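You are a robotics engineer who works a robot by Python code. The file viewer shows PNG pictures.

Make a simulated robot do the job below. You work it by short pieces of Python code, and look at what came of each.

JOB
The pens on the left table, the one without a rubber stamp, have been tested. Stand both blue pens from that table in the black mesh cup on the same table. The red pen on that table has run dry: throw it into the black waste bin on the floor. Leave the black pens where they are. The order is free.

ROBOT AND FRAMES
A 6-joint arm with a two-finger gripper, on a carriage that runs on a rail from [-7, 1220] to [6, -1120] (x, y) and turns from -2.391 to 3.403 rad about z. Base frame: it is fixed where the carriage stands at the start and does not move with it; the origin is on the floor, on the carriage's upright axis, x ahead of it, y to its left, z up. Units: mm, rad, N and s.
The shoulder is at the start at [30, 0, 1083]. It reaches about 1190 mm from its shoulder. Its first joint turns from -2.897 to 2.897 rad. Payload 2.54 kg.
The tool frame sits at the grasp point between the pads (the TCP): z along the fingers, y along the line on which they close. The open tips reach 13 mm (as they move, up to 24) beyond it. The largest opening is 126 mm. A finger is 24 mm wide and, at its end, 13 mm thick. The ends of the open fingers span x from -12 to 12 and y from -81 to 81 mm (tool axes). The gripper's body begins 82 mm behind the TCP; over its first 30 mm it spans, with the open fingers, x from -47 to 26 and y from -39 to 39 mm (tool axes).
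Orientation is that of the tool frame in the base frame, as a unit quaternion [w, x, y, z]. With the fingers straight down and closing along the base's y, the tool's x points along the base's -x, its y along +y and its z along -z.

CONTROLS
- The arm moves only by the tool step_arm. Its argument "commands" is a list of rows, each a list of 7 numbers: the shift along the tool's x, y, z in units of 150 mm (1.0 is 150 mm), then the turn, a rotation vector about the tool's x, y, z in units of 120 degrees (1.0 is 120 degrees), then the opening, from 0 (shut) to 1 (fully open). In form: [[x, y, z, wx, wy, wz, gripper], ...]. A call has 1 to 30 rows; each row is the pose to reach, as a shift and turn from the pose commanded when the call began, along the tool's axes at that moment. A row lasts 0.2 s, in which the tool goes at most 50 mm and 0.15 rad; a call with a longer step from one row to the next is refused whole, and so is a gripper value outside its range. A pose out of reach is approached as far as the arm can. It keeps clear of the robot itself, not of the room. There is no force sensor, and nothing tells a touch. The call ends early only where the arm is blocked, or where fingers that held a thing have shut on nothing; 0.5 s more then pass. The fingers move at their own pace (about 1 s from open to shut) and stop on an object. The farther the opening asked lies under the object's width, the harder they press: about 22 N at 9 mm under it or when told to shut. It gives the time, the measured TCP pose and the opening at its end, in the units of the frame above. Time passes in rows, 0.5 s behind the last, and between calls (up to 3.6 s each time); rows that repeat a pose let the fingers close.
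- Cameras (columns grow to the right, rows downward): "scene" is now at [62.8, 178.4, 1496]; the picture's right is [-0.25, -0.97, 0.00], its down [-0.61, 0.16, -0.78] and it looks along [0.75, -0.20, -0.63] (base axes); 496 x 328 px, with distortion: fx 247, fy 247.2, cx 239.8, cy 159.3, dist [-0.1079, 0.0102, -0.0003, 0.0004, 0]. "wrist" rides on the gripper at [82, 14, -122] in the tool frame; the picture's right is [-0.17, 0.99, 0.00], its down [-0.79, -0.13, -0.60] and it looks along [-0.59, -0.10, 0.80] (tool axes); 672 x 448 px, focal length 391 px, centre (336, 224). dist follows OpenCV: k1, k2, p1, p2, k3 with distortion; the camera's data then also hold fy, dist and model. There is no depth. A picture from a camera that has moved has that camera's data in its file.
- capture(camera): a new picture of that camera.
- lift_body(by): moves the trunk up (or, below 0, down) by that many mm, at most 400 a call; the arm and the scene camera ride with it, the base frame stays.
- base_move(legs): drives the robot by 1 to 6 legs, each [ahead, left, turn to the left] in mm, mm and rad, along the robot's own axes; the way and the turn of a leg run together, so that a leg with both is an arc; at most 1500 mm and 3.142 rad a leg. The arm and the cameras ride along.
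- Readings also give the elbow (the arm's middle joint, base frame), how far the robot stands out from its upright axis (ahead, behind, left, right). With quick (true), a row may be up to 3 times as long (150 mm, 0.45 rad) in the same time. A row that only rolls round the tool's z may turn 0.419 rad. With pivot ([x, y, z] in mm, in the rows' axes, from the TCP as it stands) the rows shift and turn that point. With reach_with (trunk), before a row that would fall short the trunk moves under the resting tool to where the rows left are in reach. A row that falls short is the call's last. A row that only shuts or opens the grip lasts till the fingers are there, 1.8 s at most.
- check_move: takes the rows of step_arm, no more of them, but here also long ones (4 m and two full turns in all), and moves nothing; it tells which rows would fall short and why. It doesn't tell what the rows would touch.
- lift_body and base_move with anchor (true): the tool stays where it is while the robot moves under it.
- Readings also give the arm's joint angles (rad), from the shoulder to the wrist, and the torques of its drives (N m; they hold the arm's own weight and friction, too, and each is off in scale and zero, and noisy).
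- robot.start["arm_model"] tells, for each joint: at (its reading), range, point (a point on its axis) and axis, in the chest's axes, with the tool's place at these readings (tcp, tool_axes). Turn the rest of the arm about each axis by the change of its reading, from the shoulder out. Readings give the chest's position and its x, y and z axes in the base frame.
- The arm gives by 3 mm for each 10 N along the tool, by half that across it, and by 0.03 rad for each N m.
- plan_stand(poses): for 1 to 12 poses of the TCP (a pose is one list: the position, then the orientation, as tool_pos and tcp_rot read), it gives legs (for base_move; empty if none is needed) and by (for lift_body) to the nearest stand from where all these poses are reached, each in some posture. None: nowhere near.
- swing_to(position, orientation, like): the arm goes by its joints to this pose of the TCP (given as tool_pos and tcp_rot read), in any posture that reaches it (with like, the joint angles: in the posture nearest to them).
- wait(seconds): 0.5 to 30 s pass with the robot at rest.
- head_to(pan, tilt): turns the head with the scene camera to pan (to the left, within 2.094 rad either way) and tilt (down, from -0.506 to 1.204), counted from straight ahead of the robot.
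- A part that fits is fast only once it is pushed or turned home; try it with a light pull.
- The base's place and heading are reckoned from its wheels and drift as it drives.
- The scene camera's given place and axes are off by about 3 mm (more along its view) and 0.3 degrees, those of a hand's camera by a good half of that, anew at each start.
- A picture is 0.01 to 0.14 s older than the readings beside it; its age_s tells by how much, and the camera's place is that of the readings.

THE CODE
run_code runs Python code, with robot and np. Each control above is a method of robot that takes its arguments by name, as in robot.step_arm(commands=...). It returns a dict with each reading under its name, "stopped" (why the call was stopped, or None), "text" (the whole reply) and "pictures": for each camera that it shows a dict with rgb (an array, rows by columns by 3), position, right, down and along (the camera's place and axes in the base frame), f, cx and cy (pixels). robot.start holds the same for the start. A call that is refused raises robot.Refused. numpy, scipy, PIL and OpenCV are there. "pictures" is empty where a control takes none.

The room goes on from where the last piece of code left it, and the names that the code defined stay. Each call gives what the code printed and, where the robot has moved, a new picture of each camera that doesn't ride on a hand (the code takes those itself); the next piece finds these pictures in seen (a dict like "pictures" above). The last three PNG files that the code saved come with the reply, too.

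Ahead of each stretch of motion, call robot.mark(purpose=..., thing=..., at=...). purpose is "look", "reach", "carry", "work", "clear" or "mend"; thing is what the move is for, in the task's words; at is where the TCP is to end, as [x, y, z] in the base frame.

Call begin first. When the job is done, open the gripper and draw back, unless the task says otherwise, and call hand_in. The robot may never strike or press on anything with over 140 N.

Request:
begin()

```text
The code runs in /workdir/runs/start0.
clock: 0.0
tool_pos: [84.9, 330.6, 1142.1]
tcp_rot: [-0.001, 0.0, 1.0, 0.0]
grip_width: 124.8
joint angles: [-1.405, -0.363, 0.0, 1.874, 0.0, 1.571, 1.405]
joint torques: [-1.11, -5.85, -0.84, -15.09, 0.12, -0.06, -0.11]
elbow: [2.2, -157.4, 1501.2]
trunk travel left (down, up): [-304.0, 186.0]
robot x, y, heading: [-0.1, 0.3, 0.002]
stands out: [237.0, 237.0, 1451.0, 1350.0]
chest position: [0.2, 0.8, 1083.9]
chest axes: [[1.0, 0.0, 0.0], [0.0, 1.0, 0.0], [0.0, 0.0, 1.0]]
head pan, tilt: [-0.257, 0.684]
at 0 s; pictures: scene
```

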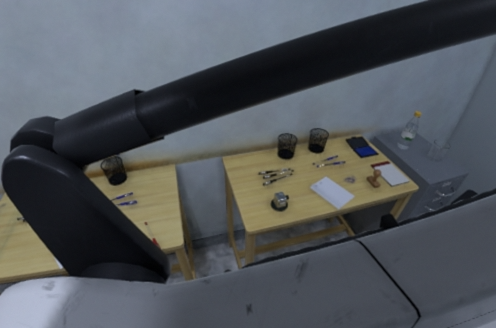

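```python
import pprint, cv2
from PIL import Image
s=robot.start
for k,v in s.items():
    if k!='pictures': print(k, ':', v)
for c,p in s['pictures'].items():
    print(c,{k:v for k,v in p.items() if k!='rgb'})
def save(p,name,scale=3,crop=None):
    im=p['rgb'] if isinstance(p,dict) else p
    if crop: im=im[crop[1]:crop[3],crop[0]:crop[2]]
    im=cv2.resize(im,None,fx=scale,fy=scale,interpolation=cv2.INTER_CUBIC)
    Image.fromarray(im).save(name)
save(s['pictures']['scene'],'s0.png')
r=robot.capture(camera='wrist')
print(r['text'])
save(r['pictures']['wrist'],'w0.png',2)
```

```text
stopped : None
text : clock: 0.0
tool_pos: [84.9, 330.6, 1142.1]
tcp_rot: [-0.001, 0.0, 1.0, 0.0]
grip_width: 124.8
joint angles: [-1.405, -0.363, 0.0, 1.874, 0.0, 1.571, 1.405]
joint torques: [-1.11, -5.85, -0.84, -15.09, 0.12, -0.06, -0.11]
elbow: [2.2, -157.4, 1501.2]
trunk travel left (down, up): [-304.0, 186.0]
robot x, y, heading: [-0.1, 0.3, 0.002]
stands out: [237.0, 237.0, 1451.0, 1350.0]
chest position: [0.2, 0.8, 1083.9]
chest axes: [[1.0, 0.0, 0.0], [0.0, 1.0, 0.0], [0.0, 0.0, 1.0]]
head pan, tilt: [-0.257, 0.684]
clock : 0.0
tool_pos : [84.9, 330.6, 1142.1]
tcp_rot : [-0.001, 0.0, 1.0, 0.0]
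grip_width : 124.8
joint angles : [-1.405, -0.363, 0.0, 1.874, 0.0, 1.571, 1.405]
joint torques : [-1.11, -5.85, -0.84, -15.09, 0.12, -0.06, -0.11]
elbow : [2.2, -157.4, 1501.2]
trunk travel left (down, up) : [-304.0, 186.0]
robot x, y, heading : [-0.1, 0.3, 0.002]
stands out : [237.0, 237.0, 1451.0, 1350.0]
chest position : [0.2, 0.8, 1083.9]
chest axes : [[1.0, 0.0, 0.0], [0.0, 1.0, 0.0], [0.0, 0.0, 1.0]]
head pan, tilt : [-0.257, 0.684]
arm_model : {'at': [-1.40569, -0.3625, 0.0, 1.87379, 0.0, 1.5708, 1.40534], 'range': [[-2.86234, 2.86234], [-0.90757, 1.46608], [0.0, 0.0], [0.48869, 2.9147], [-2.86234, 2.86234], [-2.00713, 2.00713], [-3.00197, 3.00197]], 'point': [[30.0, 0.0, -178.0], [30.0, 0.0, 0.0], [22.2, -46.9, 125.4], [3.9, -156.4, 418.1], [68.7, 232.2, 295.0], [85.2, 330.9, 295.0], [85.2, 330.9, 230.0]], 'axis': [[0.0, 0.0, -1.0], [0.0, 0.0, 0.0], [0.0, 0.0, 0.0], [0.0, 0.0, 0.0], [0.1644, 0.9864, 0.0], [-0.9864, 0.1644, -0.0001], [0.0001, 0.0, -1.0]], 'slides': [False, False, False, False, False, False, False], 'tcp': [85.2, 330.9, 59.2], 'tool_axes': [[-1.0, -0.0002, -0.0001], [-0.0002, 1.0, 0.0], [0.0001, 0.0, -1.0]]}
scene {'position': array([  62.8,  178.4, 1496. ]), 'right': array([-0.2532, -0.9674,  0.    ]), 'down': array([-0.6111,  0.1599, -0.7753]), 'along': array([ 0.75  , -0.1963, -0.6316]), 'f': 247.0, 'cx': 239.8, 'cy': 159.3, 'fy': 247.2, 'dist': array([-0.1079,  0.0102, -0.0003,  0.0004,  0.    ]), 'model': 'radial', 'age_s': 0.03}
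wrist {'position': array([   4. ,  346.4, 1264.6]), 'right': array([0.1652, 0.9863, 0.001 ]), 'down': array([ 0.7916, -0.1332,  0.5964]), 'along': array([ 0.5884, -0.0978, -0.8026]), 'f': 391.2, 'cx': 336.0, 'cy': 224.0, 'age_s': 0.025}
taken
at 0 s; pictures: s0.png, w0.png
```

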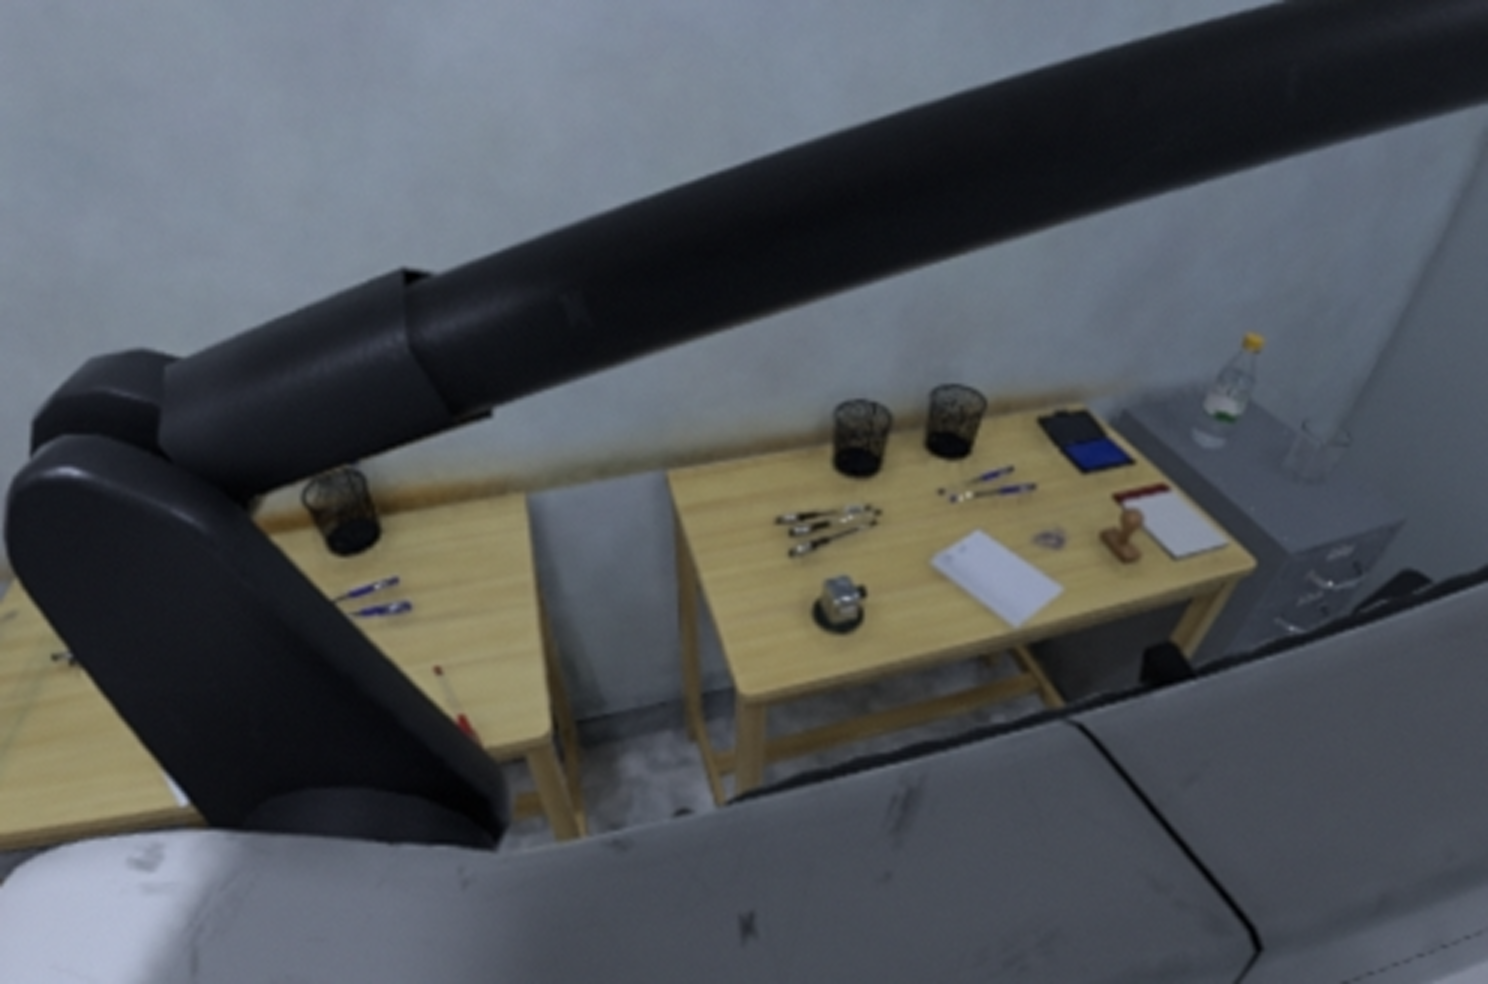

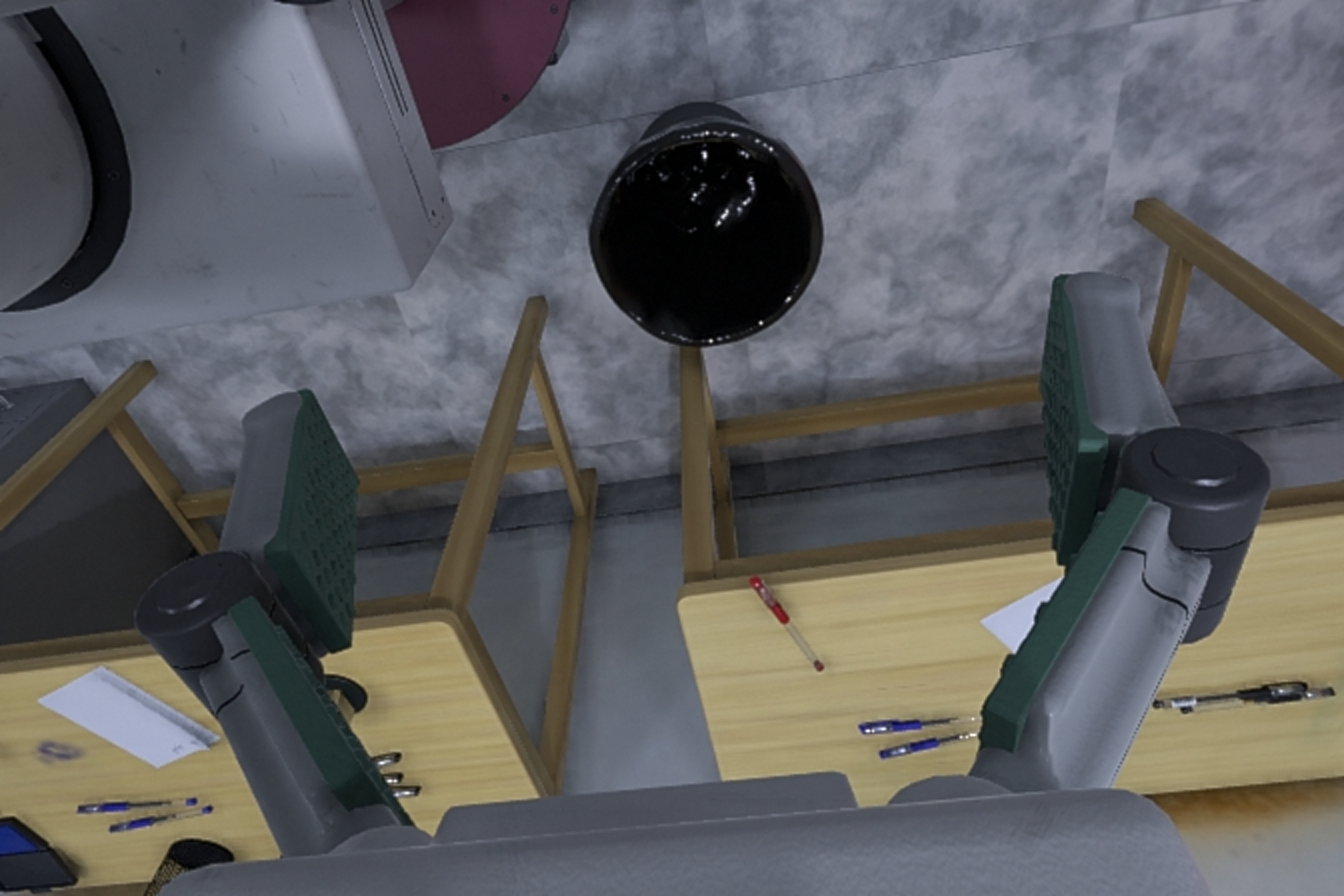

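```python
from scipy.spatial.transform import Rotation as Rot
S0=s['pictures']['scene']; W0=r['pictures']['wrist']
def ray(p,u,v):
    fy=p.get('fy',p['f'])
    if 'dist' in p:
        K=np.array([[p['f'],0,p['cx']],[0,fy,p['cy']],[0,0,1]])
        x,y=cv2.undistortPointsIter(np.array([[[u,v]]],float),K,np.array(p['dist']),None,None,(3,100,1e-9))[0,0]
    else:
        x,y=(u-p['cx'])/p['f'],(v-p['cy'])/fy
    d=x*np.array(p['right'])+y*np.array(p['down'])+np.array(p['along'])
    return np.array(p['position'],float),d/np.linalg.norm(d)
def onz(p,u,v,z):
    o,d=ray(p,u,v); return o+d*(z-o[2])/d[2]
def tri(*obs):
    A=np.zeros((3,3));b=np.zeros(3);R=[]
    for p,u,v in obs:
        o,d=ray(p,u,v);M=np.eye(3)-np.outer(d,d);A+=M;b+=M@o;R.append((o,M))
    x=np.linalg.solve(A,b)
    return x.round(1),[round(float(np.linalg.norm(M@(x-o))),1) for o,M in R]
def proj(p,X):
    X=np.atleast_2d(np.array(X,float))-np.array(p['position'])
    c=np.stack([X@np.array(p['right']),X@np.array(p['down']),X@np.array(p['along'])],1)
    K=np.array([[p['f'],0,p['cx']],[0,p.get('fy',p['f']),p['cy']],[0,0,1]])
    uv,_=cv2.projectPoints(c,np.zeros(3),np.zeros(3),K,np.array(p.get('dist',np.zeros(5)),float))
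    return uv[:,0]
def px(u,v,sc,crop=(0,0)): return (u+.5)/sc-.5+crop[0],(v+.5)/sc-.5+crop[1]
print('red tip',tri((S0,*px(438,669,3)),(W0,*px(819,666,2))))
print('blue1 cap',tri((S0,*px(411,606,3)),(W0,*px(860,729,2))))
print('blue2 cap',tri((S0,*px(399,581,3)),(W0,*px(880,754,2))))
print('right table FL corner',tri((S0,*px(740,695,3)),(W0,*px(452,623,2))))
print('left table FR corner',tri((S0,*px(549,738,3)),(W0,*px(680,600,2))))
print('env corner',tri((S0,*px(1018,627,3)),(W0,*px(102,666,2))))
save(S0,'a.png',8,(60,140,200,290))
save(W0,'b.png',4,(330,260,672,410))
save(W0,'c.png',5,(270,30,440,200))
```

```text
red tip (array([684.4, 383.3, 745.4]), [4.3, 4.3])
blue1 cap (array([795.7, 421.4, 750.5]), [4.8, 4.8])
blue2 cap (array([848.7, 442. , 749.9]), [5.8, 5.8])
right table FL corner (array([561.2,  27.4, 741.2]), [4.3, 4.3])
left table FR corner (array([552.4, 256.7, 752.2]), [6.4, 6.4])
env corner (array([ 564.1, -355.2,  741.9]), [4.1, 4.1])
at 0 s; pictures: a.png, b.png, c.png
```

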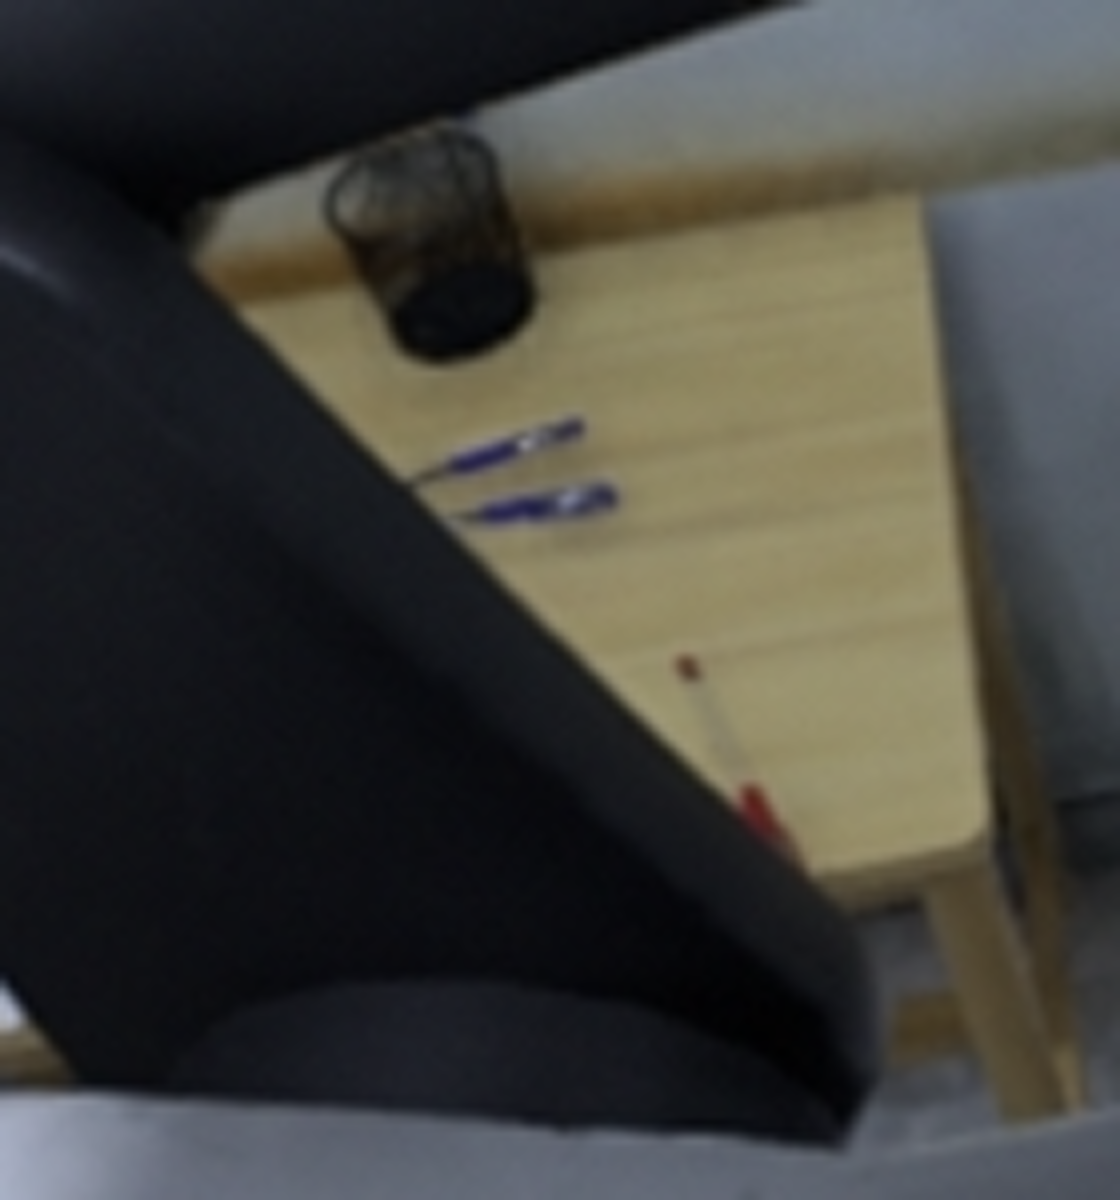

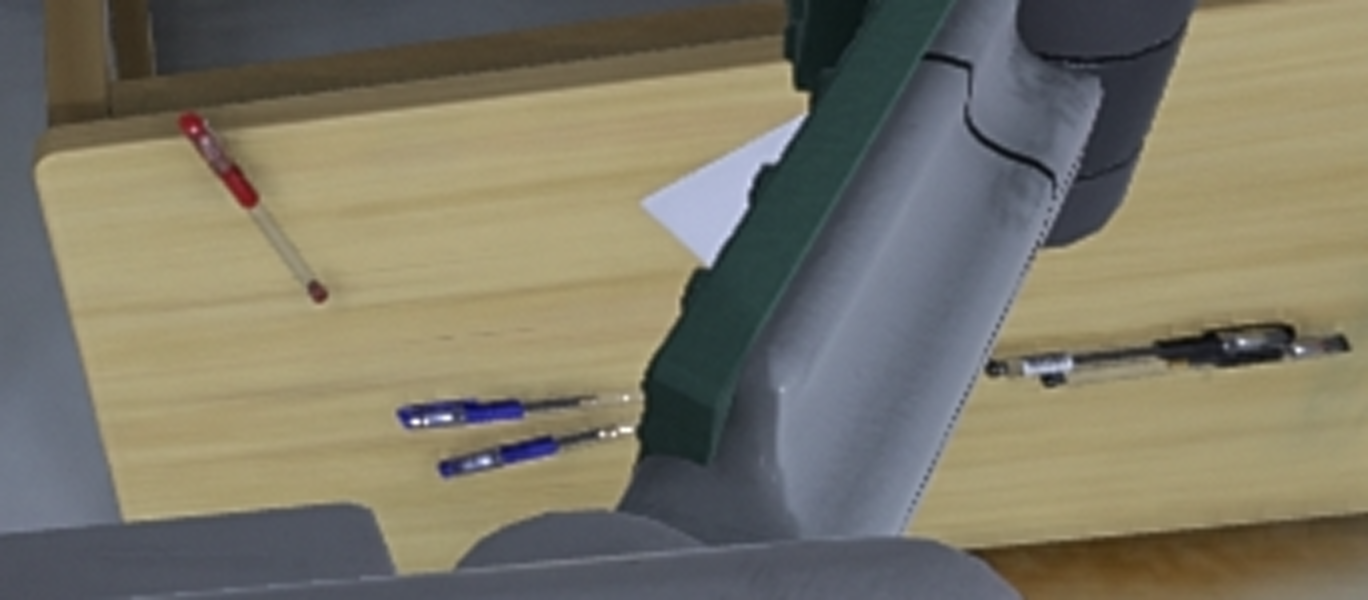

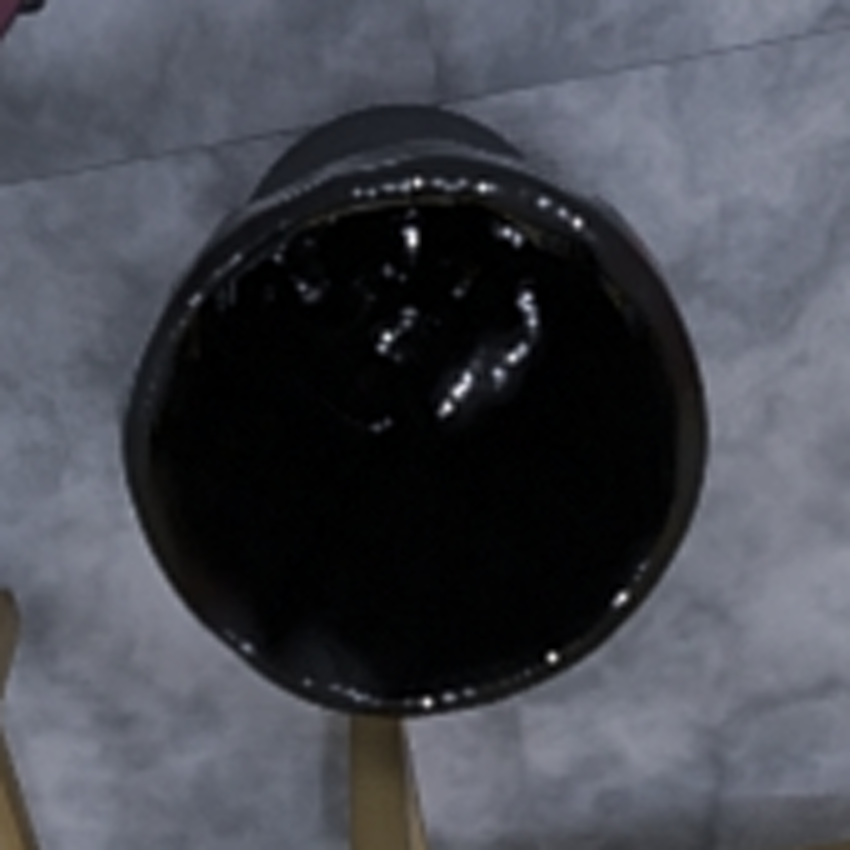

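```python
for z in (250,300,350,400):
    pts=np.array([onz(W0,*px(u,v,5,(270,30)),z) for u,v in [(125,440),(708,440),(420,716),(420,170),(200,290),(620,230),(230,650),(630,620)]])
    A=np.c_[2*pts[:,:2],np.ones(len(pts))];c=np.linalg.lstsq(A,(pts[:,:2]**2).sum(1),rcond=None)[0]
    print(z,c[:2].round(),np.sqrt(c[2]+c[0]**2+c[1]**2).round())
pts=np.array([onz(W0,*px(u,v,5,(270,30)),0) for u,v in [(250,200),(290,148),(340,117),(400,105),(470,120),(520,153)]])
A=np.c_[2*pts[:,:2],np.ones(len(pts))];c=np.linalg.lstsq(A,(pts[:,:2]**2).sum(1),rcond=None)[0]
print('base',c[:2].round(),np.sqrt(c[2]+c[0]**2+c[1]**2).round())
Z=747
for n,(u,v) in dict(redcap=(187,117),redtail=(322,298),b1cap=(398,418),b1far=(635,398),b2cap=(438,470),b2far=(635,430),k1=(988,368),k2=(1348,343)).items():
    print(n,onz(W0,*px(u,v,4,(330,260)),Z).round())
print('cup base',onz(S0,*px(465,312,8,(60,140)),742).round(),onz(S0,*px(392,330,8,(60,140)),742).round(),onz(S0,*px(537,295,8,(60,140)),742).round())
for z in(830,840,850): print('rim',onz(S0,*px(410,180,8,(60,140)),z).round(),onz(S0,*px(327,212,8,(60,140)),z).round(),onz(S0,*px(495,150,8,(60,140)),z).round())
print('table back corner',onz(S0,*px(920,195,8,(60,140)),742).round())
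print('carriage', [onz(W0,u/2,v/2,z).round() for u,v in [(568,5),(520,100),(432,148)] for z in (30,100,200)])
```

```text
250 [418. 327.] 154.0
300 [398. 328.] 147.0
350 [378. 328.] 139.0
400 [357. 329.] 132.0
base [399. 325.] 108.0
redcap [546. 333. 747.]
redtail [691. 388. 747.]
b1cap [805. 425. 747.]
b1far [808. 555. 747.]
b2cap [861. 447. 747.]
b2far [839. 557. 747.]
k1 [812. 743. 747.]
k2 [821. 929. 747.]
cup base [965. 514. 742.] [959. 554. 742.] [969. 474. 742.]
rim [977. 518. 830.] [960. 560. 830.] [992. 474. 830.]
rim [963. 513. 840.] [947. 555. 840.] [978. 470. 840.]
rim [950. 508. 850.] [933. 549. 850.] [964. 465. 850.]
table back corner [1003.  253.  742.]
carriage [array([132., 180.,  30.]), array([125., 190., 100.]), array([114., 203., 200.]), array([240.,  80.,  30.]), array([227.,  95., 100.]), array([208., 117., 200.]), array([284., -72.,  30.]), array([268., -48., 100.]), array([246., -14., 200.])]
at 0 s; pictures: none, as the robot has not moved
```

```python
def Rxz(x,z):
    z=np.array(z,float);z/=np.linalg.norm(z);x=np.array(x,float);x-=z*(x@z);x/=np.linalg.norm(x)
    return Rot.from_matrix(np.c_[x,np.cross(z,x),z])
def q(R): 
    a=R.as_quat();return [float(a[3]),float(a[0]),float(a[1]),float(a[2])]
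def Rq(w): return Rot.from_quat([w[1],w[2],w[3],w[0]])
def pose(p,R): return [float(v) for v in p]+q(R)
DN=[0,0,-1]
G1=pose([806,475,767],Rxz([0,-1,0],DN));G2=pose([852,495,767],Rxz([.196,-.98,0],DN));G2u=pose([852,495,900],Rxz([.196,-.98,0],DN))
RD=pose([615,359,767],Rxz([-.935,-.355,0],DN));BN=pose([399,326,400],Rxz([-1,0,0],DN))
for n,P in dict(G1=G1,G2=G2,G2u=G2u,RD=RD,BN=BN).items(): print(n,robot.plan_stand(poses=[P])['text'])
for a in (-75,-60,-45,-30,0):
    z=[np.cos(np.radians(a)),np.sin(np.radians(a)),0]
    C=pose([965,514,862],Rxz([0,0,1],z));Cu=pose([965,514,980],Rxz([0,0,1],z))
    print(a,robot.plan_stand(poses=[C,Cu])['text'],'| all',robot.plan_stand(poses=[G1,G2,G2u,C,Cu,RD,BN])['text'])
```

```text
G1 legs: [[-2.0, 368.9, 0.0]]
by: 0.0
G2 legs: [[-2.0, 368.9, 0.0]]
by: 0.0
G2u legs: [[-2.0, 368.9, 0.0]]
by: 0.0
RD legs: []
by: 0.0
BN legs: [[1.2, -219.7, 0.0]]
by: -100.0
-75 legs: [[-3.3, 605.3, 0.0]]
by: -100.0 | all legs: None
by: None
-60 legs: [[-3.3, 605.3, 0.0]]
by: -100.0 | all legs: None
by: None
-45 legs: [[-3.3, 605.3, 0.0]]
by: -100.0 | all legs: None
by: None
-30 legs: [[-2.5, 450.0, 0.0]]
by: -100.0 | all legs: None
by: None
0 legs: [[-1.3, 229.9, 0.0]]
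by: -100.0 | all legs: None
by: None
at 0 s; pictures: scene
```

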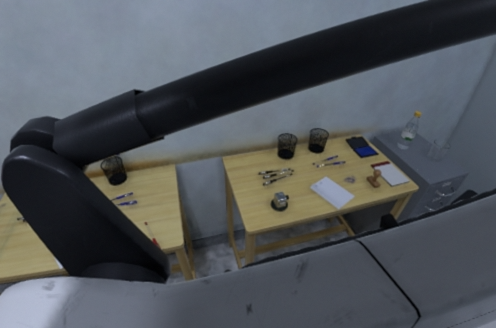

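```python
from scipy.spatial.transform import Slerp
cur={'p':np.array(s['tool_pos']),'R':Rq(s['tcp_rot']),'g':1.0}
def row(p,R,g,base=None):
    b=base or cur
    d=b['R'].inv().apply(np.array(p,float)-b['p'])/150
    w=(b['R'].inv()*R).as_rotvec()/np.radians(120)
    return [float(v) for v in (*d,*w,g)]
def chk(ps):
    return robot.check_move(commands=[row(p,R,cur['g']) for p,R in ps])
Rr=Rxz([-.935,-.355,0],DN)
for z in (500,450,420,380):
    print(z,chk([([615,359,900],Rr),([615,359,767],Rr),([600,359,850],Rr),([399,326,800],Rr),([399,326,z],Rr)])['text'],'\n')
for x in (800,850,880,900,930,960):
    print(x,chk([([500,300,1000],Rr),([x,0,800],Rxz([0,-1,0],DN))])['text'],'\n')
```

```text
500 would fall short: row 1, 2, 3, 4, 5 (row 1: the arm would meet the robot's body; short by 314.0 mm and 0.192 rad; the last pose is in reach with the trunk moved by -300.0 mm; with reach_with the robot looks for a place from which the rows are in reach) 

450 would fall short: row 1, 2, 3, 4, 5 (row 1: the arm would meet the robot's body; short by 314.0 mm and 0.192 rad; no clear posture reaches the last pose from here; with reach_with the robot looks for a place from which the rows are in reach) 

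420 would fall short: row 1, 2, 3, 4, 5 (row 1: the arm would meet the robot's body; short by 314.0 mm and 0.192 rad; no clear posture reaches the last pose from here; with reach_with the robot looks for a place from which the rows are in reach) 

380 would fall short: row 1, 2, 3, 4, 5 (row 1: the arm would meet the robot's body; short by 314.0 mm and 0.192 rad; no clear posture reaches the last pose from here; with reach_with the robot looks for a place from which the rows are in reach) 

800 would fall short: row 1, 2 (row 1: the arm would meet the robot's body; short by 126.0 mm and 0.105 rad; another posture of the arm reaches the last pose; with reach_with the robot looks for a place from which the rows are in reach) 

850 would fall short: row 1, 2 (row 1: the arm would meet the robot's body; short by 126.0 mm and 0.105 rad; another posture of the arm reaches the last pose; with reach_with the robot looks for a place from which the rows are in reach) 

880 would fall short: row 1, 2 (row 1: the arm would meet the robot's body; short by 126.0 mm and 0.105 rad; another posture of the arm reaches the last pose; with reach_with the robot looks for a place from which the rows are in reach) 

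900 would fall short: row 1, 2 (row 1: the arm would meet the robot's body; short by 126.0 mm and 0.105 rad; another posture of the arm reaches the last pose; with reach_with the robot looks for a place from which the rows are in reach) 

930 would fall short: row 1, 2 (row 1: the arm would meet the robot's body; short by 126.0 mm and 0.105 rad; another posture of the arm reaches the last pose; with reach_with the robot looks for a place from which the rows are in reach) 

960 would fall short: row 1, 2 (row 1: the arm would meet the robot's body; short by 126.0 mm and 0.105 rad; another posture of the arm reaches the last pose; with reach_with the robot looks for a place from which the rows are in reach)
at 0 s; pictures: scene
```

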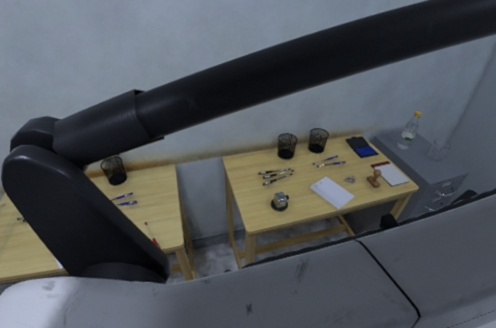

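```python
def pol(r,a,z): return [30+r*np.cos(a),r*np.sin(a),z]
R0=cur['R']
def arc(r0,a0,z0,r1,a1,z1,n=6,R=R0): return [(pol(r0+(r1-r0)*t,a0+(a1-a0)*t,z0+(z1-z0)*t),R) for t in np.linspace(0,1,n+1)[1:]]
for a in (1.405,1.0,0.8,0.7,0.6,0.5,0.4,0.2,0,-0.5):
    ps=arc(335,1.405,1142,335,a,1142,8)+arc(335,a,1142,690,a,900,10)+[(pol(690,a,767),R0)]
    print(a,chk(ps)['text'])
```

```text
1.405 would fall short: row 9, 10, 11, 12, 13, 14, 15, 16, 17, 18, 19 (row 9: the arm would meet the robot's body; short by 17.0 mm and 0.0 rad; another posture of the arm reaches the last pose; with reach_with the robot looks for a place from which the rows are in reach)
1.0 would fall short: row 12, 13, 14, 15, 16, 17, 18, 19 (row 12: the arm would meet the robot's body; short by 15.0 mm and 0.0 rad; another posture of the arm reaches the last pose; with reach_with the robot looks for a place from which the rows are in reach)
0.8 would fall short: row 12, 13, 14, 15, 16, 17, 18, 19 (row 12: the arm would meet the robot's body; short by 5.0 mm and 0.0 rad; another posture of the arm reaches the last pose; with reach_with the robot looks for a place from which the rows are in reach)
0.7 would fall short: row 13, 14, 15, 16, 17, 18, 19 (row 13: the arm would meet the robot's body; short by 46.0 mm and 0.0 rad; another posture of the arm reaches the last pose; with reach_with the robot looks for a place from which the rows are in reach)
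0.6 would fall short: row 13, 14, 15, 16, 17, 18, 19 (row 13: the arm would meet the robot's body; short by 36.0 mm and 0.0 rad; another posture of the arm reaches the last pose; with reach_with the robot looks for a place from which the rows are in reach)
0.5 every row is in reach
0.4 every row is in reach
0.2 every row is in reach
0 every row is in reach
-0.5 every row is in reach
at 0 s; pictures: scene
```

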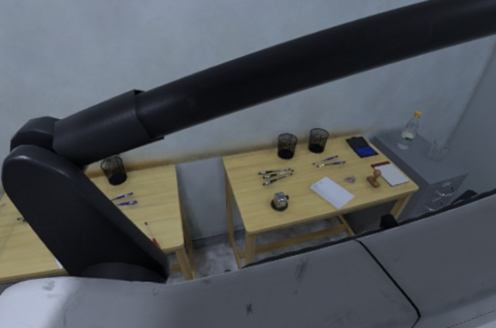

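```python
pre=arc(335,1.405,1142,335,0.3,1142,3)+[(pol(600,0,1100),R0)]
def sim(by,dz,ps,pre=pre):
    off=np.array([-0.0056*by,by,dz])
    t=chk(pre+[(np.array(p)-off,R) for p,R in ps])['text']
    return t.split('; with reach')[0].replace('would fall short','SHORT')[:170]
Rb1=Rxz([0,-1,0],DN);Rb2=Rxz([.196,-.98,0],DN)
def Rc(a,t=0):
    a=np.radians(a);t=np.radians(t)
    return Rxz([0,0,1],[np.cos(a)*np.cos(t),np.sin(a)*np.cos(t),-np.sin(t)])
for by in (560,620,680):
  for dz in (-100,-200):
    print('---',by,dz)
    print(' G2',sim(by,dz,[([852,495,920],Rb2),([852,495,767],Rb2)]))
    print(' cup45',sim(by,dz,[([806,475,900],Rb1),([965,514,980],Rc(-45)),([965,514,860],Rc(-45))]))
    print(' bin',sim(by,dz,[([615,359,900],Rr),([615,359,767],Rr),([600,359,850],Rr),([399,326,800],Rr),([399,326,400],Rr)]))
```

```text
--- 560 -100
 G2 every row is in reach
 cup45 every row is in reach
 bin SHORT: row 9 (row 9: joint 3 at its end (1 is at the shoulder); short by 317.0 mm and 0.0 rad; no clear posture reaches the last pose from here
--- 560 -200
 G2 every row is in reach
 cup45 every row is in reach
 bin SHORT: row 9 (row 9: joint 3 at its end (1 is at the shoulder); short by 217.0 mm and 0.0 rad; the last pose is in reach with the trunk moved by -250.0 mm
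--- 620 -100
 G2 every row is in reach
 cup45 every row is in reach
 bin SHORT: row 9 (row 9: joint 3 at its end (1 is at the shoulder); short by 292.0 mm and 0.0 rad; the last pose is in reach with the trunk moved by -300.0 mm
--- 620 -200
 G2 every row is in reach
 cup45 every row is in reach
 bin SHORT: row 9 (row 9: joint 3 at its end (1 is at the shoulder); short by 192.0 mm and 0.0 rad; the last pose is in reach with the trunk moved by -200.0 mm
--- 680 -100
 G2 every row is in reach
 cup45 every row is in reach
 bin SHORT: row 9 (row 9: joint 3 at its end (1 is at the shoulder); short by 256.0 mm and 0.0 rad; the last pose is in reach with the trunk moved by -300.0 mm
--- 680 -200
 G2 every row is in reach
 cup45 every row is in reach
 bin SHORT: row 9 (row 9: joint 3 at its end (1 is at the shoulder); short by 157.0 mm and 0.0 rad; the last pose is in reach with the trunk moved by -200.0 mm
at 0 s; pictures: scene
```

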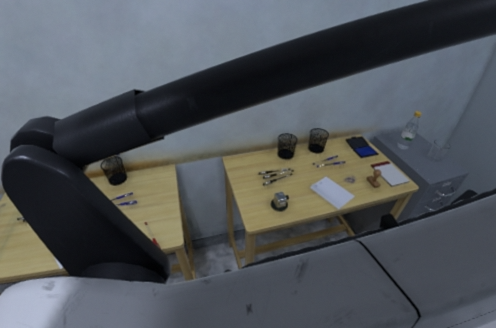

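```python
for by,dz in ((690,-280),(720,-280)):
    print('---',by,dz)
    print(' G2',sim(by,dz,[([852,495,900],Rb2),([852,495,767],Rb2)]))
    print(' G2b',sim(by,dz,[([852,480,850],Rb2),([852,480,767],Rb2)]))
    print(' G1',sim(by,dz,[([806,475,930],Rb1),([806,475,767],Rb1)]))
    for a in (-60,-45,-30):
        print(' cup',a,sim(by,dz,[([806,475,880],Rb1),([965,514,980],Rc(a)),([965,514,860],Rc(a))]))
    print(' bin',sim(by,dz,[([615,359,900],Rr),([615,359,767],Rr),([600,359,850],Rr),([399,326,800],Rr),([399,326,400],Rr)]))
print(onz(W0,671,0,0),onz(W0,671,100,0))
```

```text
--- 690 -280
 G2 every row is in reach
 G2b every row is in reach
 G1 every row is in reach
 cup -60 every row is in reach
 cup -45 every row is in reach
 cup -30 every row is in reach
 bin SHORT: row 9 (row 9: joint 3 at its end (1 is at the shoulder); short by 68.0 mm and 0.0 rad; the last pose is in reach with the trunk moved by -100.0 mm
--- 720 -280
 G2 every row is in reach
 G2b every row is in reach
 G1 every row is in reach
 cup -60 every row is in reach
 cup -45 every row is in reach
 cup -30 every row is in reach
 bin SHORT: row 9 (row 9: joint 3 at its end (1 is at the shoulder); short by 43.0 mm and 0.0 rad; the last pose is in reach with the trunk moved by -50.0 mm
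[ 309.96148029 1256.85041958    0.        ] [ 615.3138683  1353.48407442    0.        ]
at 0 s; pictures: scene
```

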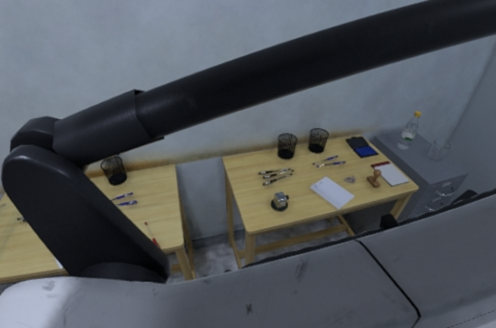

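```python
robot.mark(purpose='reach',thing='blue pens on the left table',at=[81,1021,862])
r=robot.base_move(legs=[[-3.0,690,0]])
print(r['text'])
W1=robot.capture(camera='wrist')['pictures']['wrist']; S1=robot.capture(camera='scene')['pictures']['scene']
save(W1,'w1.png',2);save(S1,'s1.png',3)
```

```text
clock: 4.0
tool_pos: [81.5, 1021.5, 1142.9]
tcp_rot: [-0.001, -0.001, 1.0, 0.0]
grip_width: 124.8
joint angles: [-1.405, -0.363, 0.0, 1.874, 0.0, 1.571, 1.405]
joint torques: [-0.34, -5.26, -1.09, -15.34, 0.24, 0.08, -0.14]
elbow: [1.4, 531.0, 1501.6]
trunk travel left (down, up): [-304.0, 186.0]
robot x, y, heading: [-2.0, 691.2, 0.005]
stands out: [238.0, 238.0, 761.0, 2040.0]
chest position: [-3.2, 689.3, 1083.5]
chest axes: [[1.0, 0.0015, -0.0001], [-0.0015, 1.0, -0.0001], [0.0001, 0.0001, 1.0]]
head pan, tilt: [-0.257, 0.684]
at 4 s; pictures: scene, w1.png, s1.png
```

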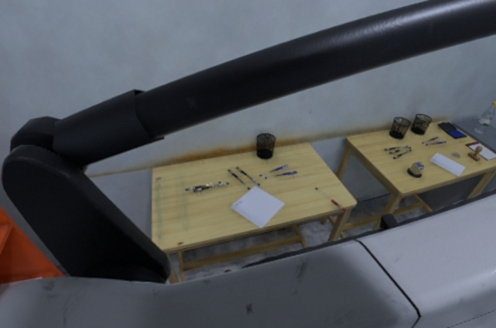

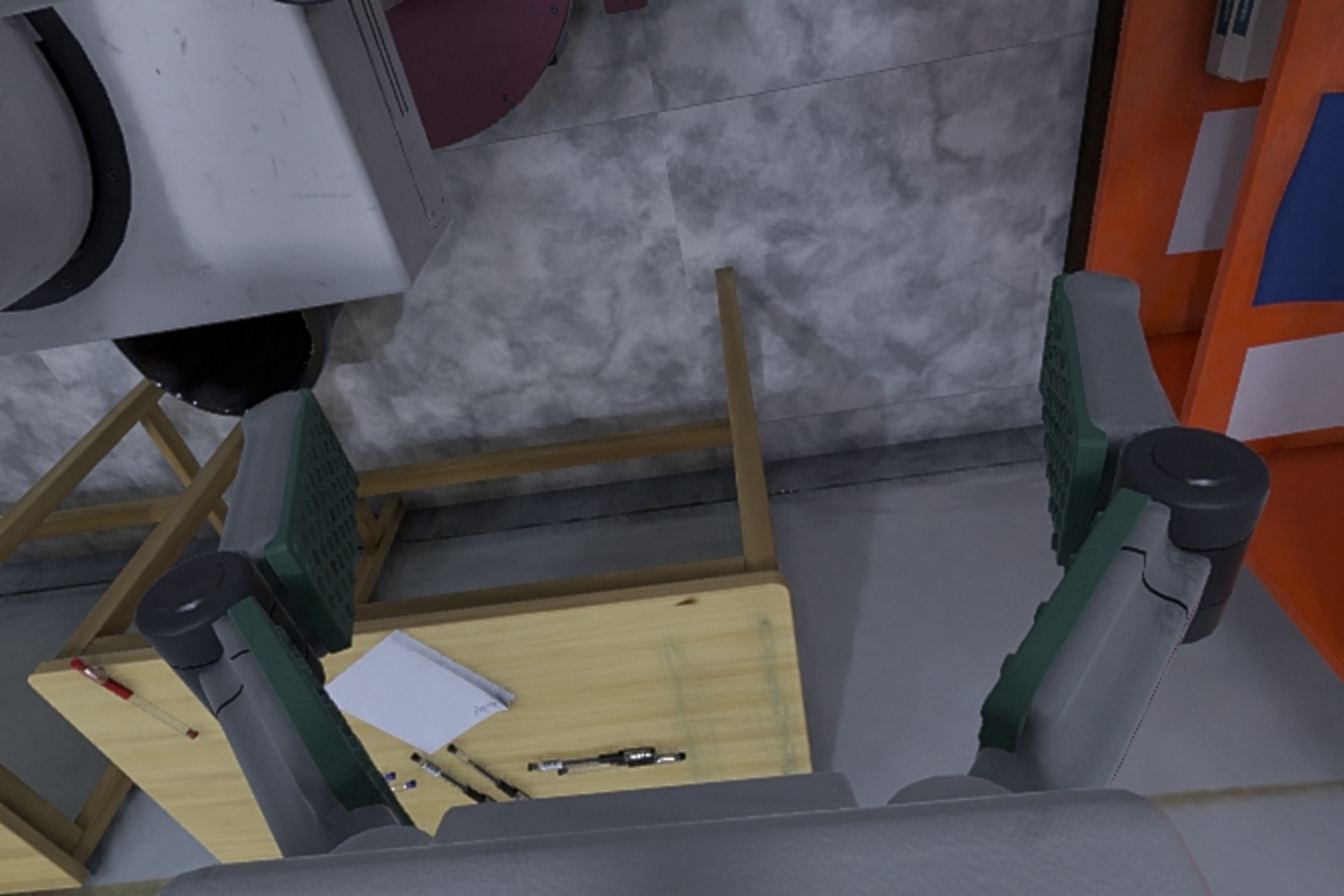

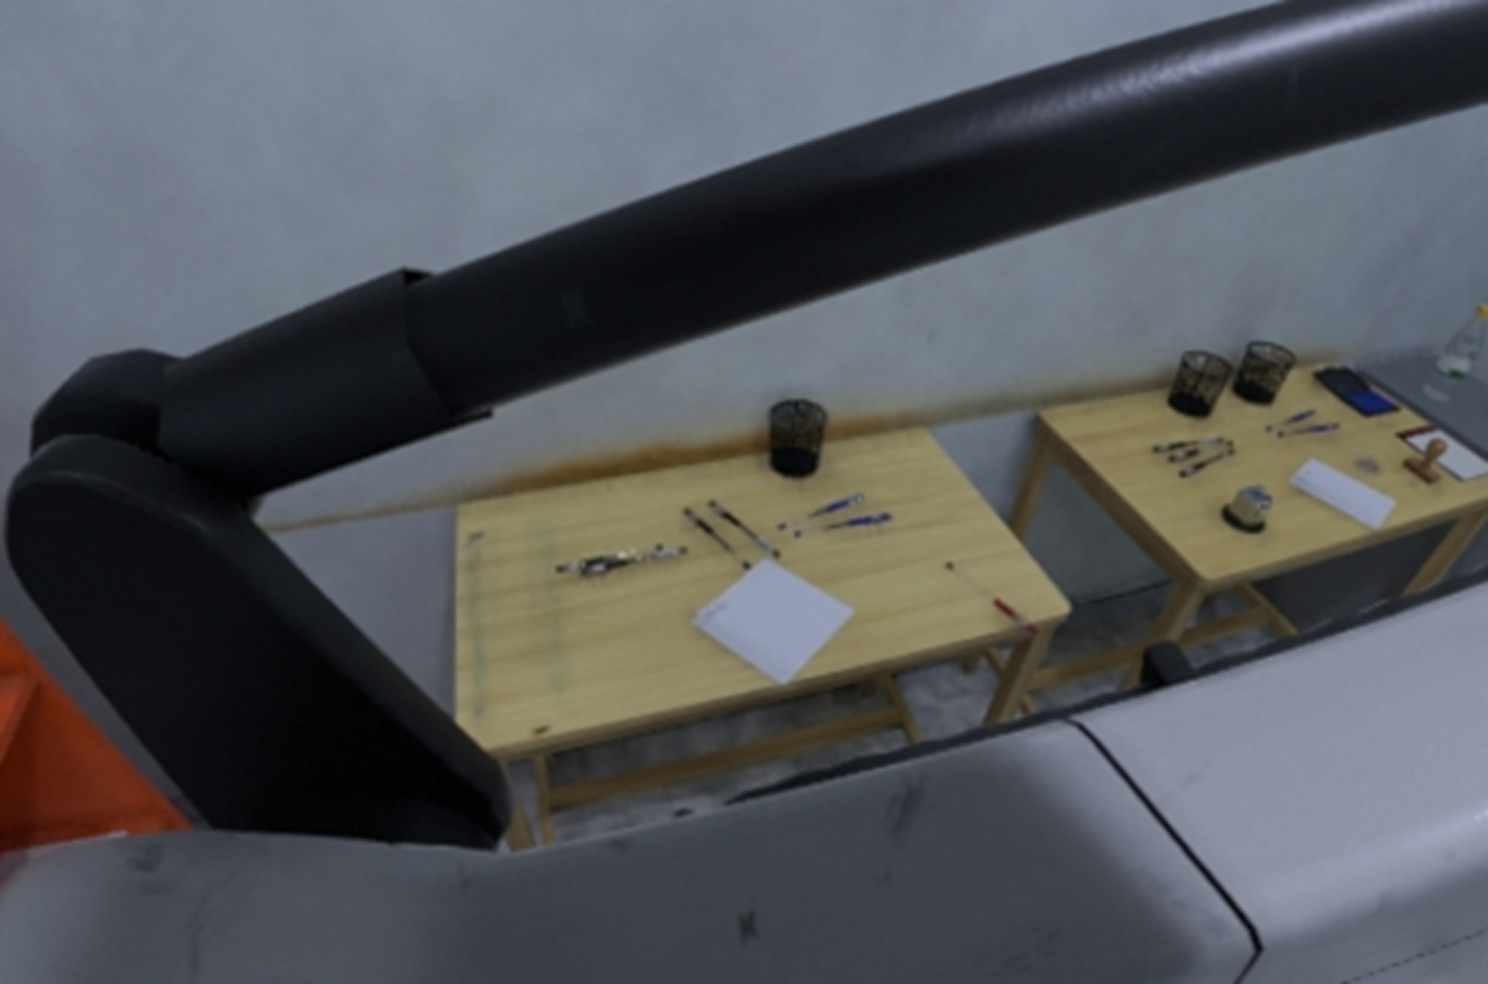

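```python
print('red tail W',tri((W0,*px(819,666,2)),(W1,*px(192,734,2))))
print('red cap W',tri((W0,*px(756,582,2)),(W1,*px(77,665,2))))
print('k1 W',tri((W0,*px(1157,704,2)),(W1,*px(532,767,2))))
print('k2 W',tri((W0,*px(1329,692,2)),(W1,*px(681,756,2))))
print('red tail S',tri((S0,*px(438,669,3)),(S1,*px(949,566,3))))
print('b1 cap S',tri((S0,*px(411,606,3)),(S1,*px(891,517,3))))
print('b2 cap S',tri((S0,*px(399,581,3)),(S1,*px(864,496,3))))
print('cup base S',tri((S0,*px(465,312,8,(60,140))),(S1,*px(795,460,3))))
print('cup rim S',tri((S0,*px(410,180,8,(60,140))),(S1,*px(798,414,3))))
im=cv2.resize(W1['rgb'],None,fx=2,fy=2,interpolation=cv2.INTER_CUBIC)
for (z,cx,cy,rr),col in zip([(250,418,327,154),(300,398,328,147),(350,378,328,139)],[(255,0,0),(0,255,0),(0,128,255)]):
    t=np.linspace(0,6.283,60)
    for u,v in proj(W1,np.c_[cx+rr*np.cos(t),cy+rr*np.sin(t),0*t+z]): cv2.circle(im,(int(2*u+.5),int(2*v+.5)),1,col,-1)
save(im,'a.png',3,(50,220,400,460))
save(S1,'b.png',8,(220,120,360,235))
```

```text
red tail W (array([669.5, 385.9, 760.9]), [0.8, 0.8])
red cap W (array([538.1, 335.4, 761.5]), [1.4, 1.4])
k1 W (array([795.8, 737.7, 759.4]), [1.1, 1.1])
k2 W (array([802.7, 911. , 759.5]), [0.4, 0.4])
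red tail S (array([674.4, 377.1, 753.1]), [0.5, 0.5])
b1 cap S (array([787.2, 415. , 755.4]), [0.1, 0.1])
b2 cap S (array([841.9, 435. , 754.1]), [1.3, 1.3])
cup base S (array([953.1, 509.3, 754.3]), [2.2, 2.2])
cup rim S (array([955.1, 510.2, 846.1]), [0.1, 0.1])
at 4 s; pictures: a.png, b.png
```

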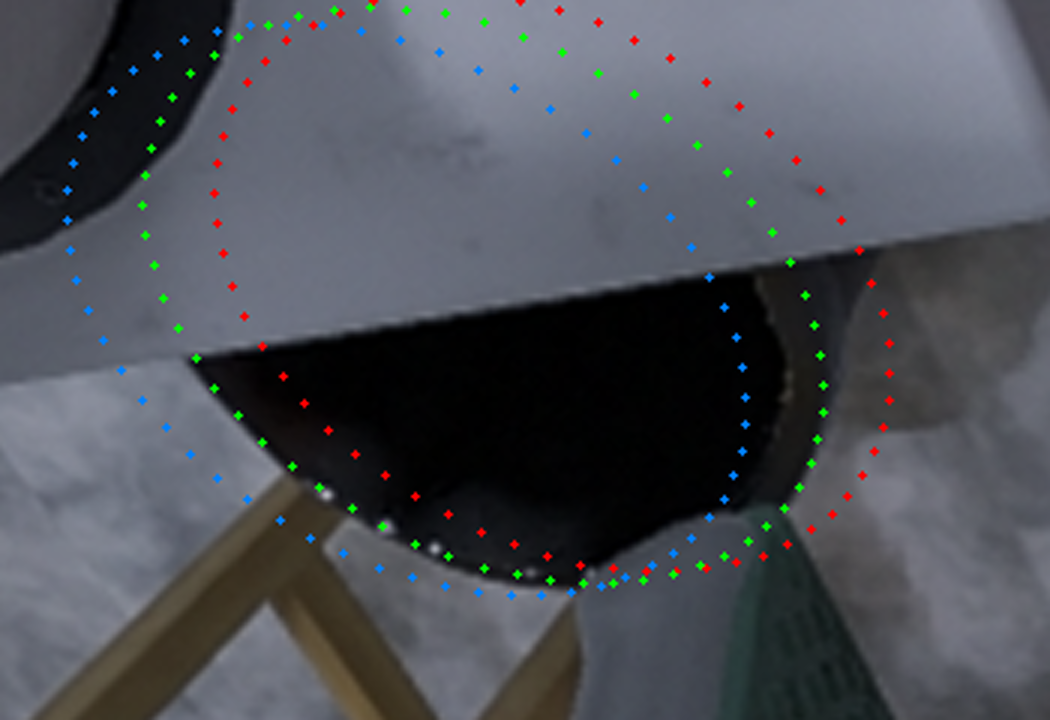

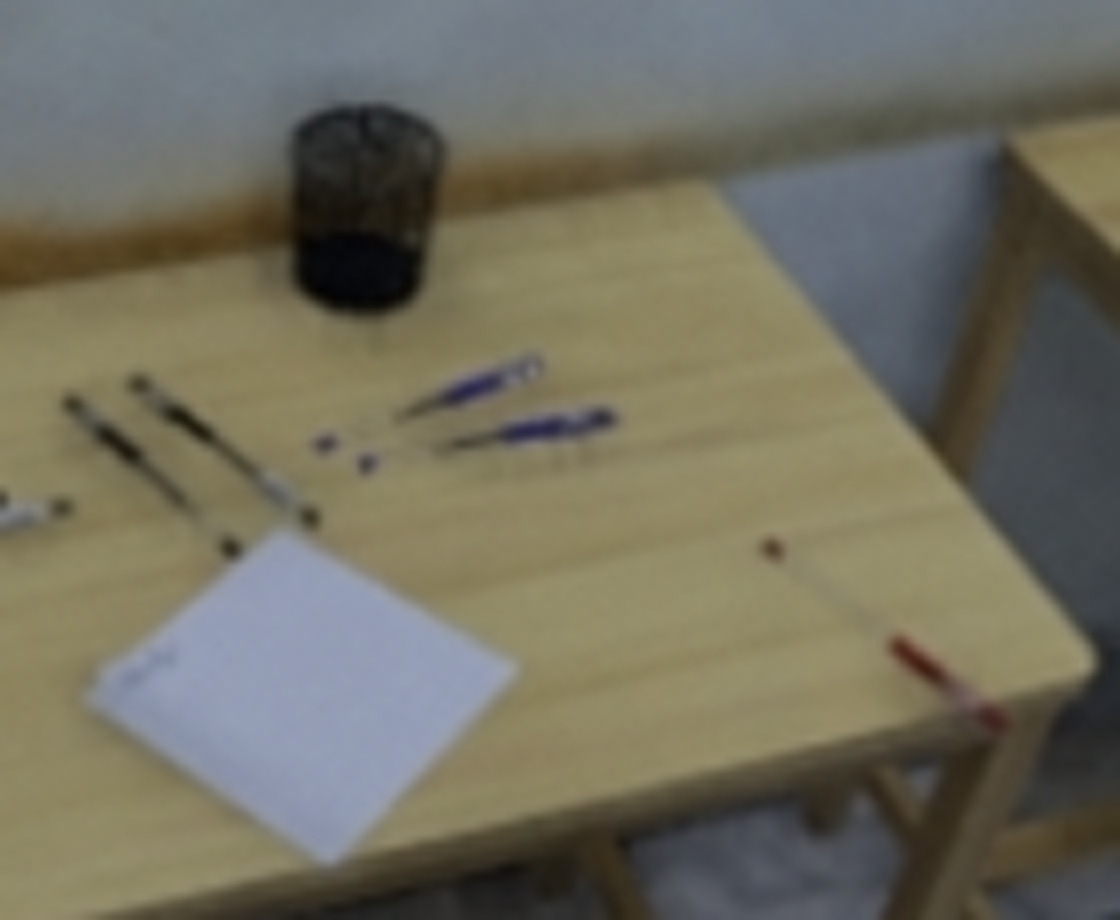

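```python
from scipy.interpolate import CubicSpline, PchipInterpolator
def upd(r):
    cur['p']=np.array(r['tool_pos']);cur['R']=Rq(r['tcp_rot'])
def plan(wps,g=None,vmax=44,wmax=0.135,gspan=(0,1),ramp=2.5,start=None):
    st=start or cur
    P=np.array([st['p']]+[w[0] for w in wps],float);Rs=Rot.concatenate([st['R']]+[w[1] for w in wps])
    d=np.maximum(np.linalg.norm(np.diff(P,axis=0),axis=1)/vmax,(Rs[:-1].inv()*Rs[1:]).magnitude()/wmax)+1e-6
    t=np.r_[0,np.cumsum(d)]
    fp=PchipInterpolator(t,P); fr=PchipInterpolator(t,(st['R'].inv()*Rs).as_rotvec())
    tt=np.linspace(0,t[-1],600);pp=fp(tt);rr=Rot.from_rotvec(fr(tt))
    ds=np.maximum(np.linalg.norm(np.diff(pp,axis=0),axis=1)/vmax,(rr[:-1].inv()*rr[1:]).magnitude()/wmax)
    S=np.r_[0,np.cumsum(ds)]
    n=1
    while True:
        k=np.arange(n)+.5; v=np.minimum(1,np.minimum(k+.3,n-k+.3)/ramp)
        if v.sum()>=S[-1]: break
        n+=1
    u=np.cumsum(v)/v.sum(); ts=np.interp(u*S[-1],S,tt)
    g0=st['g'];g1=g0 if g is None else g
    return [(fp(a),st['R']*Rot.from_rotvec(fr(a)),float(g0+(g1-g0)*np.clip((b-gspan[0])/(gspan[1]-gspan[0]),0,1))) for a,b in zip(ts,u)]
def brief(r): print({k:r[k] for k in('stopped','clock','tool_pos','tcp_rot','grip_width','joint angles','joint torques')})
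def go(wps,g=None,dry=False,**k):
    pl=plan(wps,g,**k);rows=[row(*a) for a in pl]
    assert len(rows)<=30,len(rows)
    t=robot.check_move(commands=rows)['text'];print(len(rows),'rows:',t)
    if dry: return pl
    assert 'every row' in t
    r=robot.step_arm(commands=rows);upd(r);cur['g']=pl[-1][2];brief(r);return r
def wrist(): return robot.capture(camera='wrist')['pictures']['wrist']
def scene(): return robot.capture(camera='scene')['pictures']['scene']
for n,(u,v) in dict(b1cap=(618,418),b1tail=(360,464),b2cap=(545,360),b2tail=(316,445)).items(): print(n,onz(S1,*px(u,v,8,(220,120)),755).round())
r=robot.lift_body(by=-280);upd(r);print(r['text'])
wps=[([290,900,880],Rxz([-1,-.3,0],DN)),([540,690,905],Rxz([-1,-1.3,0],DN)),([785,470,900],Rb1)]
pl=go(wps,g=0.4,dry=True)
```

```text
b1cap [788. 414. 755.]
b1tail [790. 566. 755.]
b2cap [846. 434. 755.]
b2tail [811. 585. 755.]
clock: 7.9
tool_pos: [81.2, 1020.9, 863.6]
tcp_rot: [-0.001, -0.001, 1.0, 0.0]
grip_width: 124.5
joint angles: [-1.405, -0.363, 0.0, 1.871, 0.0, 1.571, 1.405]
joint torques: [-0.28, -4.98, -1.26, -14.92, 0.13, -0.15, -0.17]
elbow: [2.0, 533.5, 1221.2]
trunk travel left (down, up): [-24.0, 466.0]
robot x, y, heading: [-2.0, 691.5, 0.005]
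stands out: [238.0, 238.0, 761.0, 2040.0]
chest position: [-3.2, 689.4, 802.7]
chest axes: [[1.0, 0.0015, 0.0], [-0.0015, 1.0, 0.0], [0.0, 0.0, 1.0]]
head pan, tilt: [-0.257, 0.684]
23 rows: every row is in reach
at 8 s; pictures: scene
```

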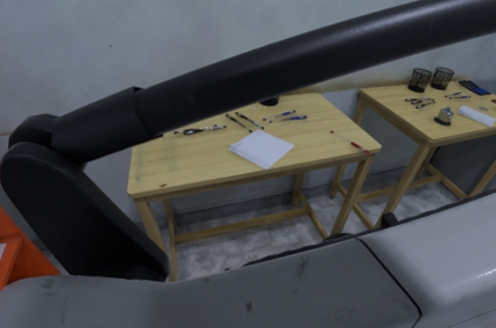

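```python
robot.mark(purpose='reach',thing='first blue pen',at=[788,462,777])
wps=[([290,900,880],Rxz([-1,-.3,0],DN)),([540,690,900],Rxz([-1,-1.3,0],DN)),([786,455,875],Rb1)]
r=go(wps,g=0.33)
W2=wrist();S2=scene();save(W2,'w.png',2);save(S2,'s.png',3)
print({k:v for k,v in W2.items() if k!='rgb'})
```

```text
23 rows: every row is in reach
{'stopped': None, 'clock': 13.0, 'tool_pos': [786.0, 454.5, 875.9], 'tcp_rot': [0.0, -0.707, 0.707, 0.0], 'grip_width': 41.4, 'joint angles': [0.302, 0.689, 0.0, 1.662, 0.0, 1.571, -1.873], 'joint torques': [-0.94, -36.78, -0.71, -15.51, 0.04, -0.07, -0.06]}
{'position': array([771.7, 372.6, 996.9]), 'right': array([-0.9864,  0.1642,  0.0011]), 'down': array([0.1322, 0.7899, 0.5987]), 'along': array([ 0.0974,  0.5907, -0.8009]), 'f': 391.2, 'cx': 336.0, 'cy': 224.0, 'age_s': 0.029}
at 13 s; pictures: scene, w.png, s.png
```

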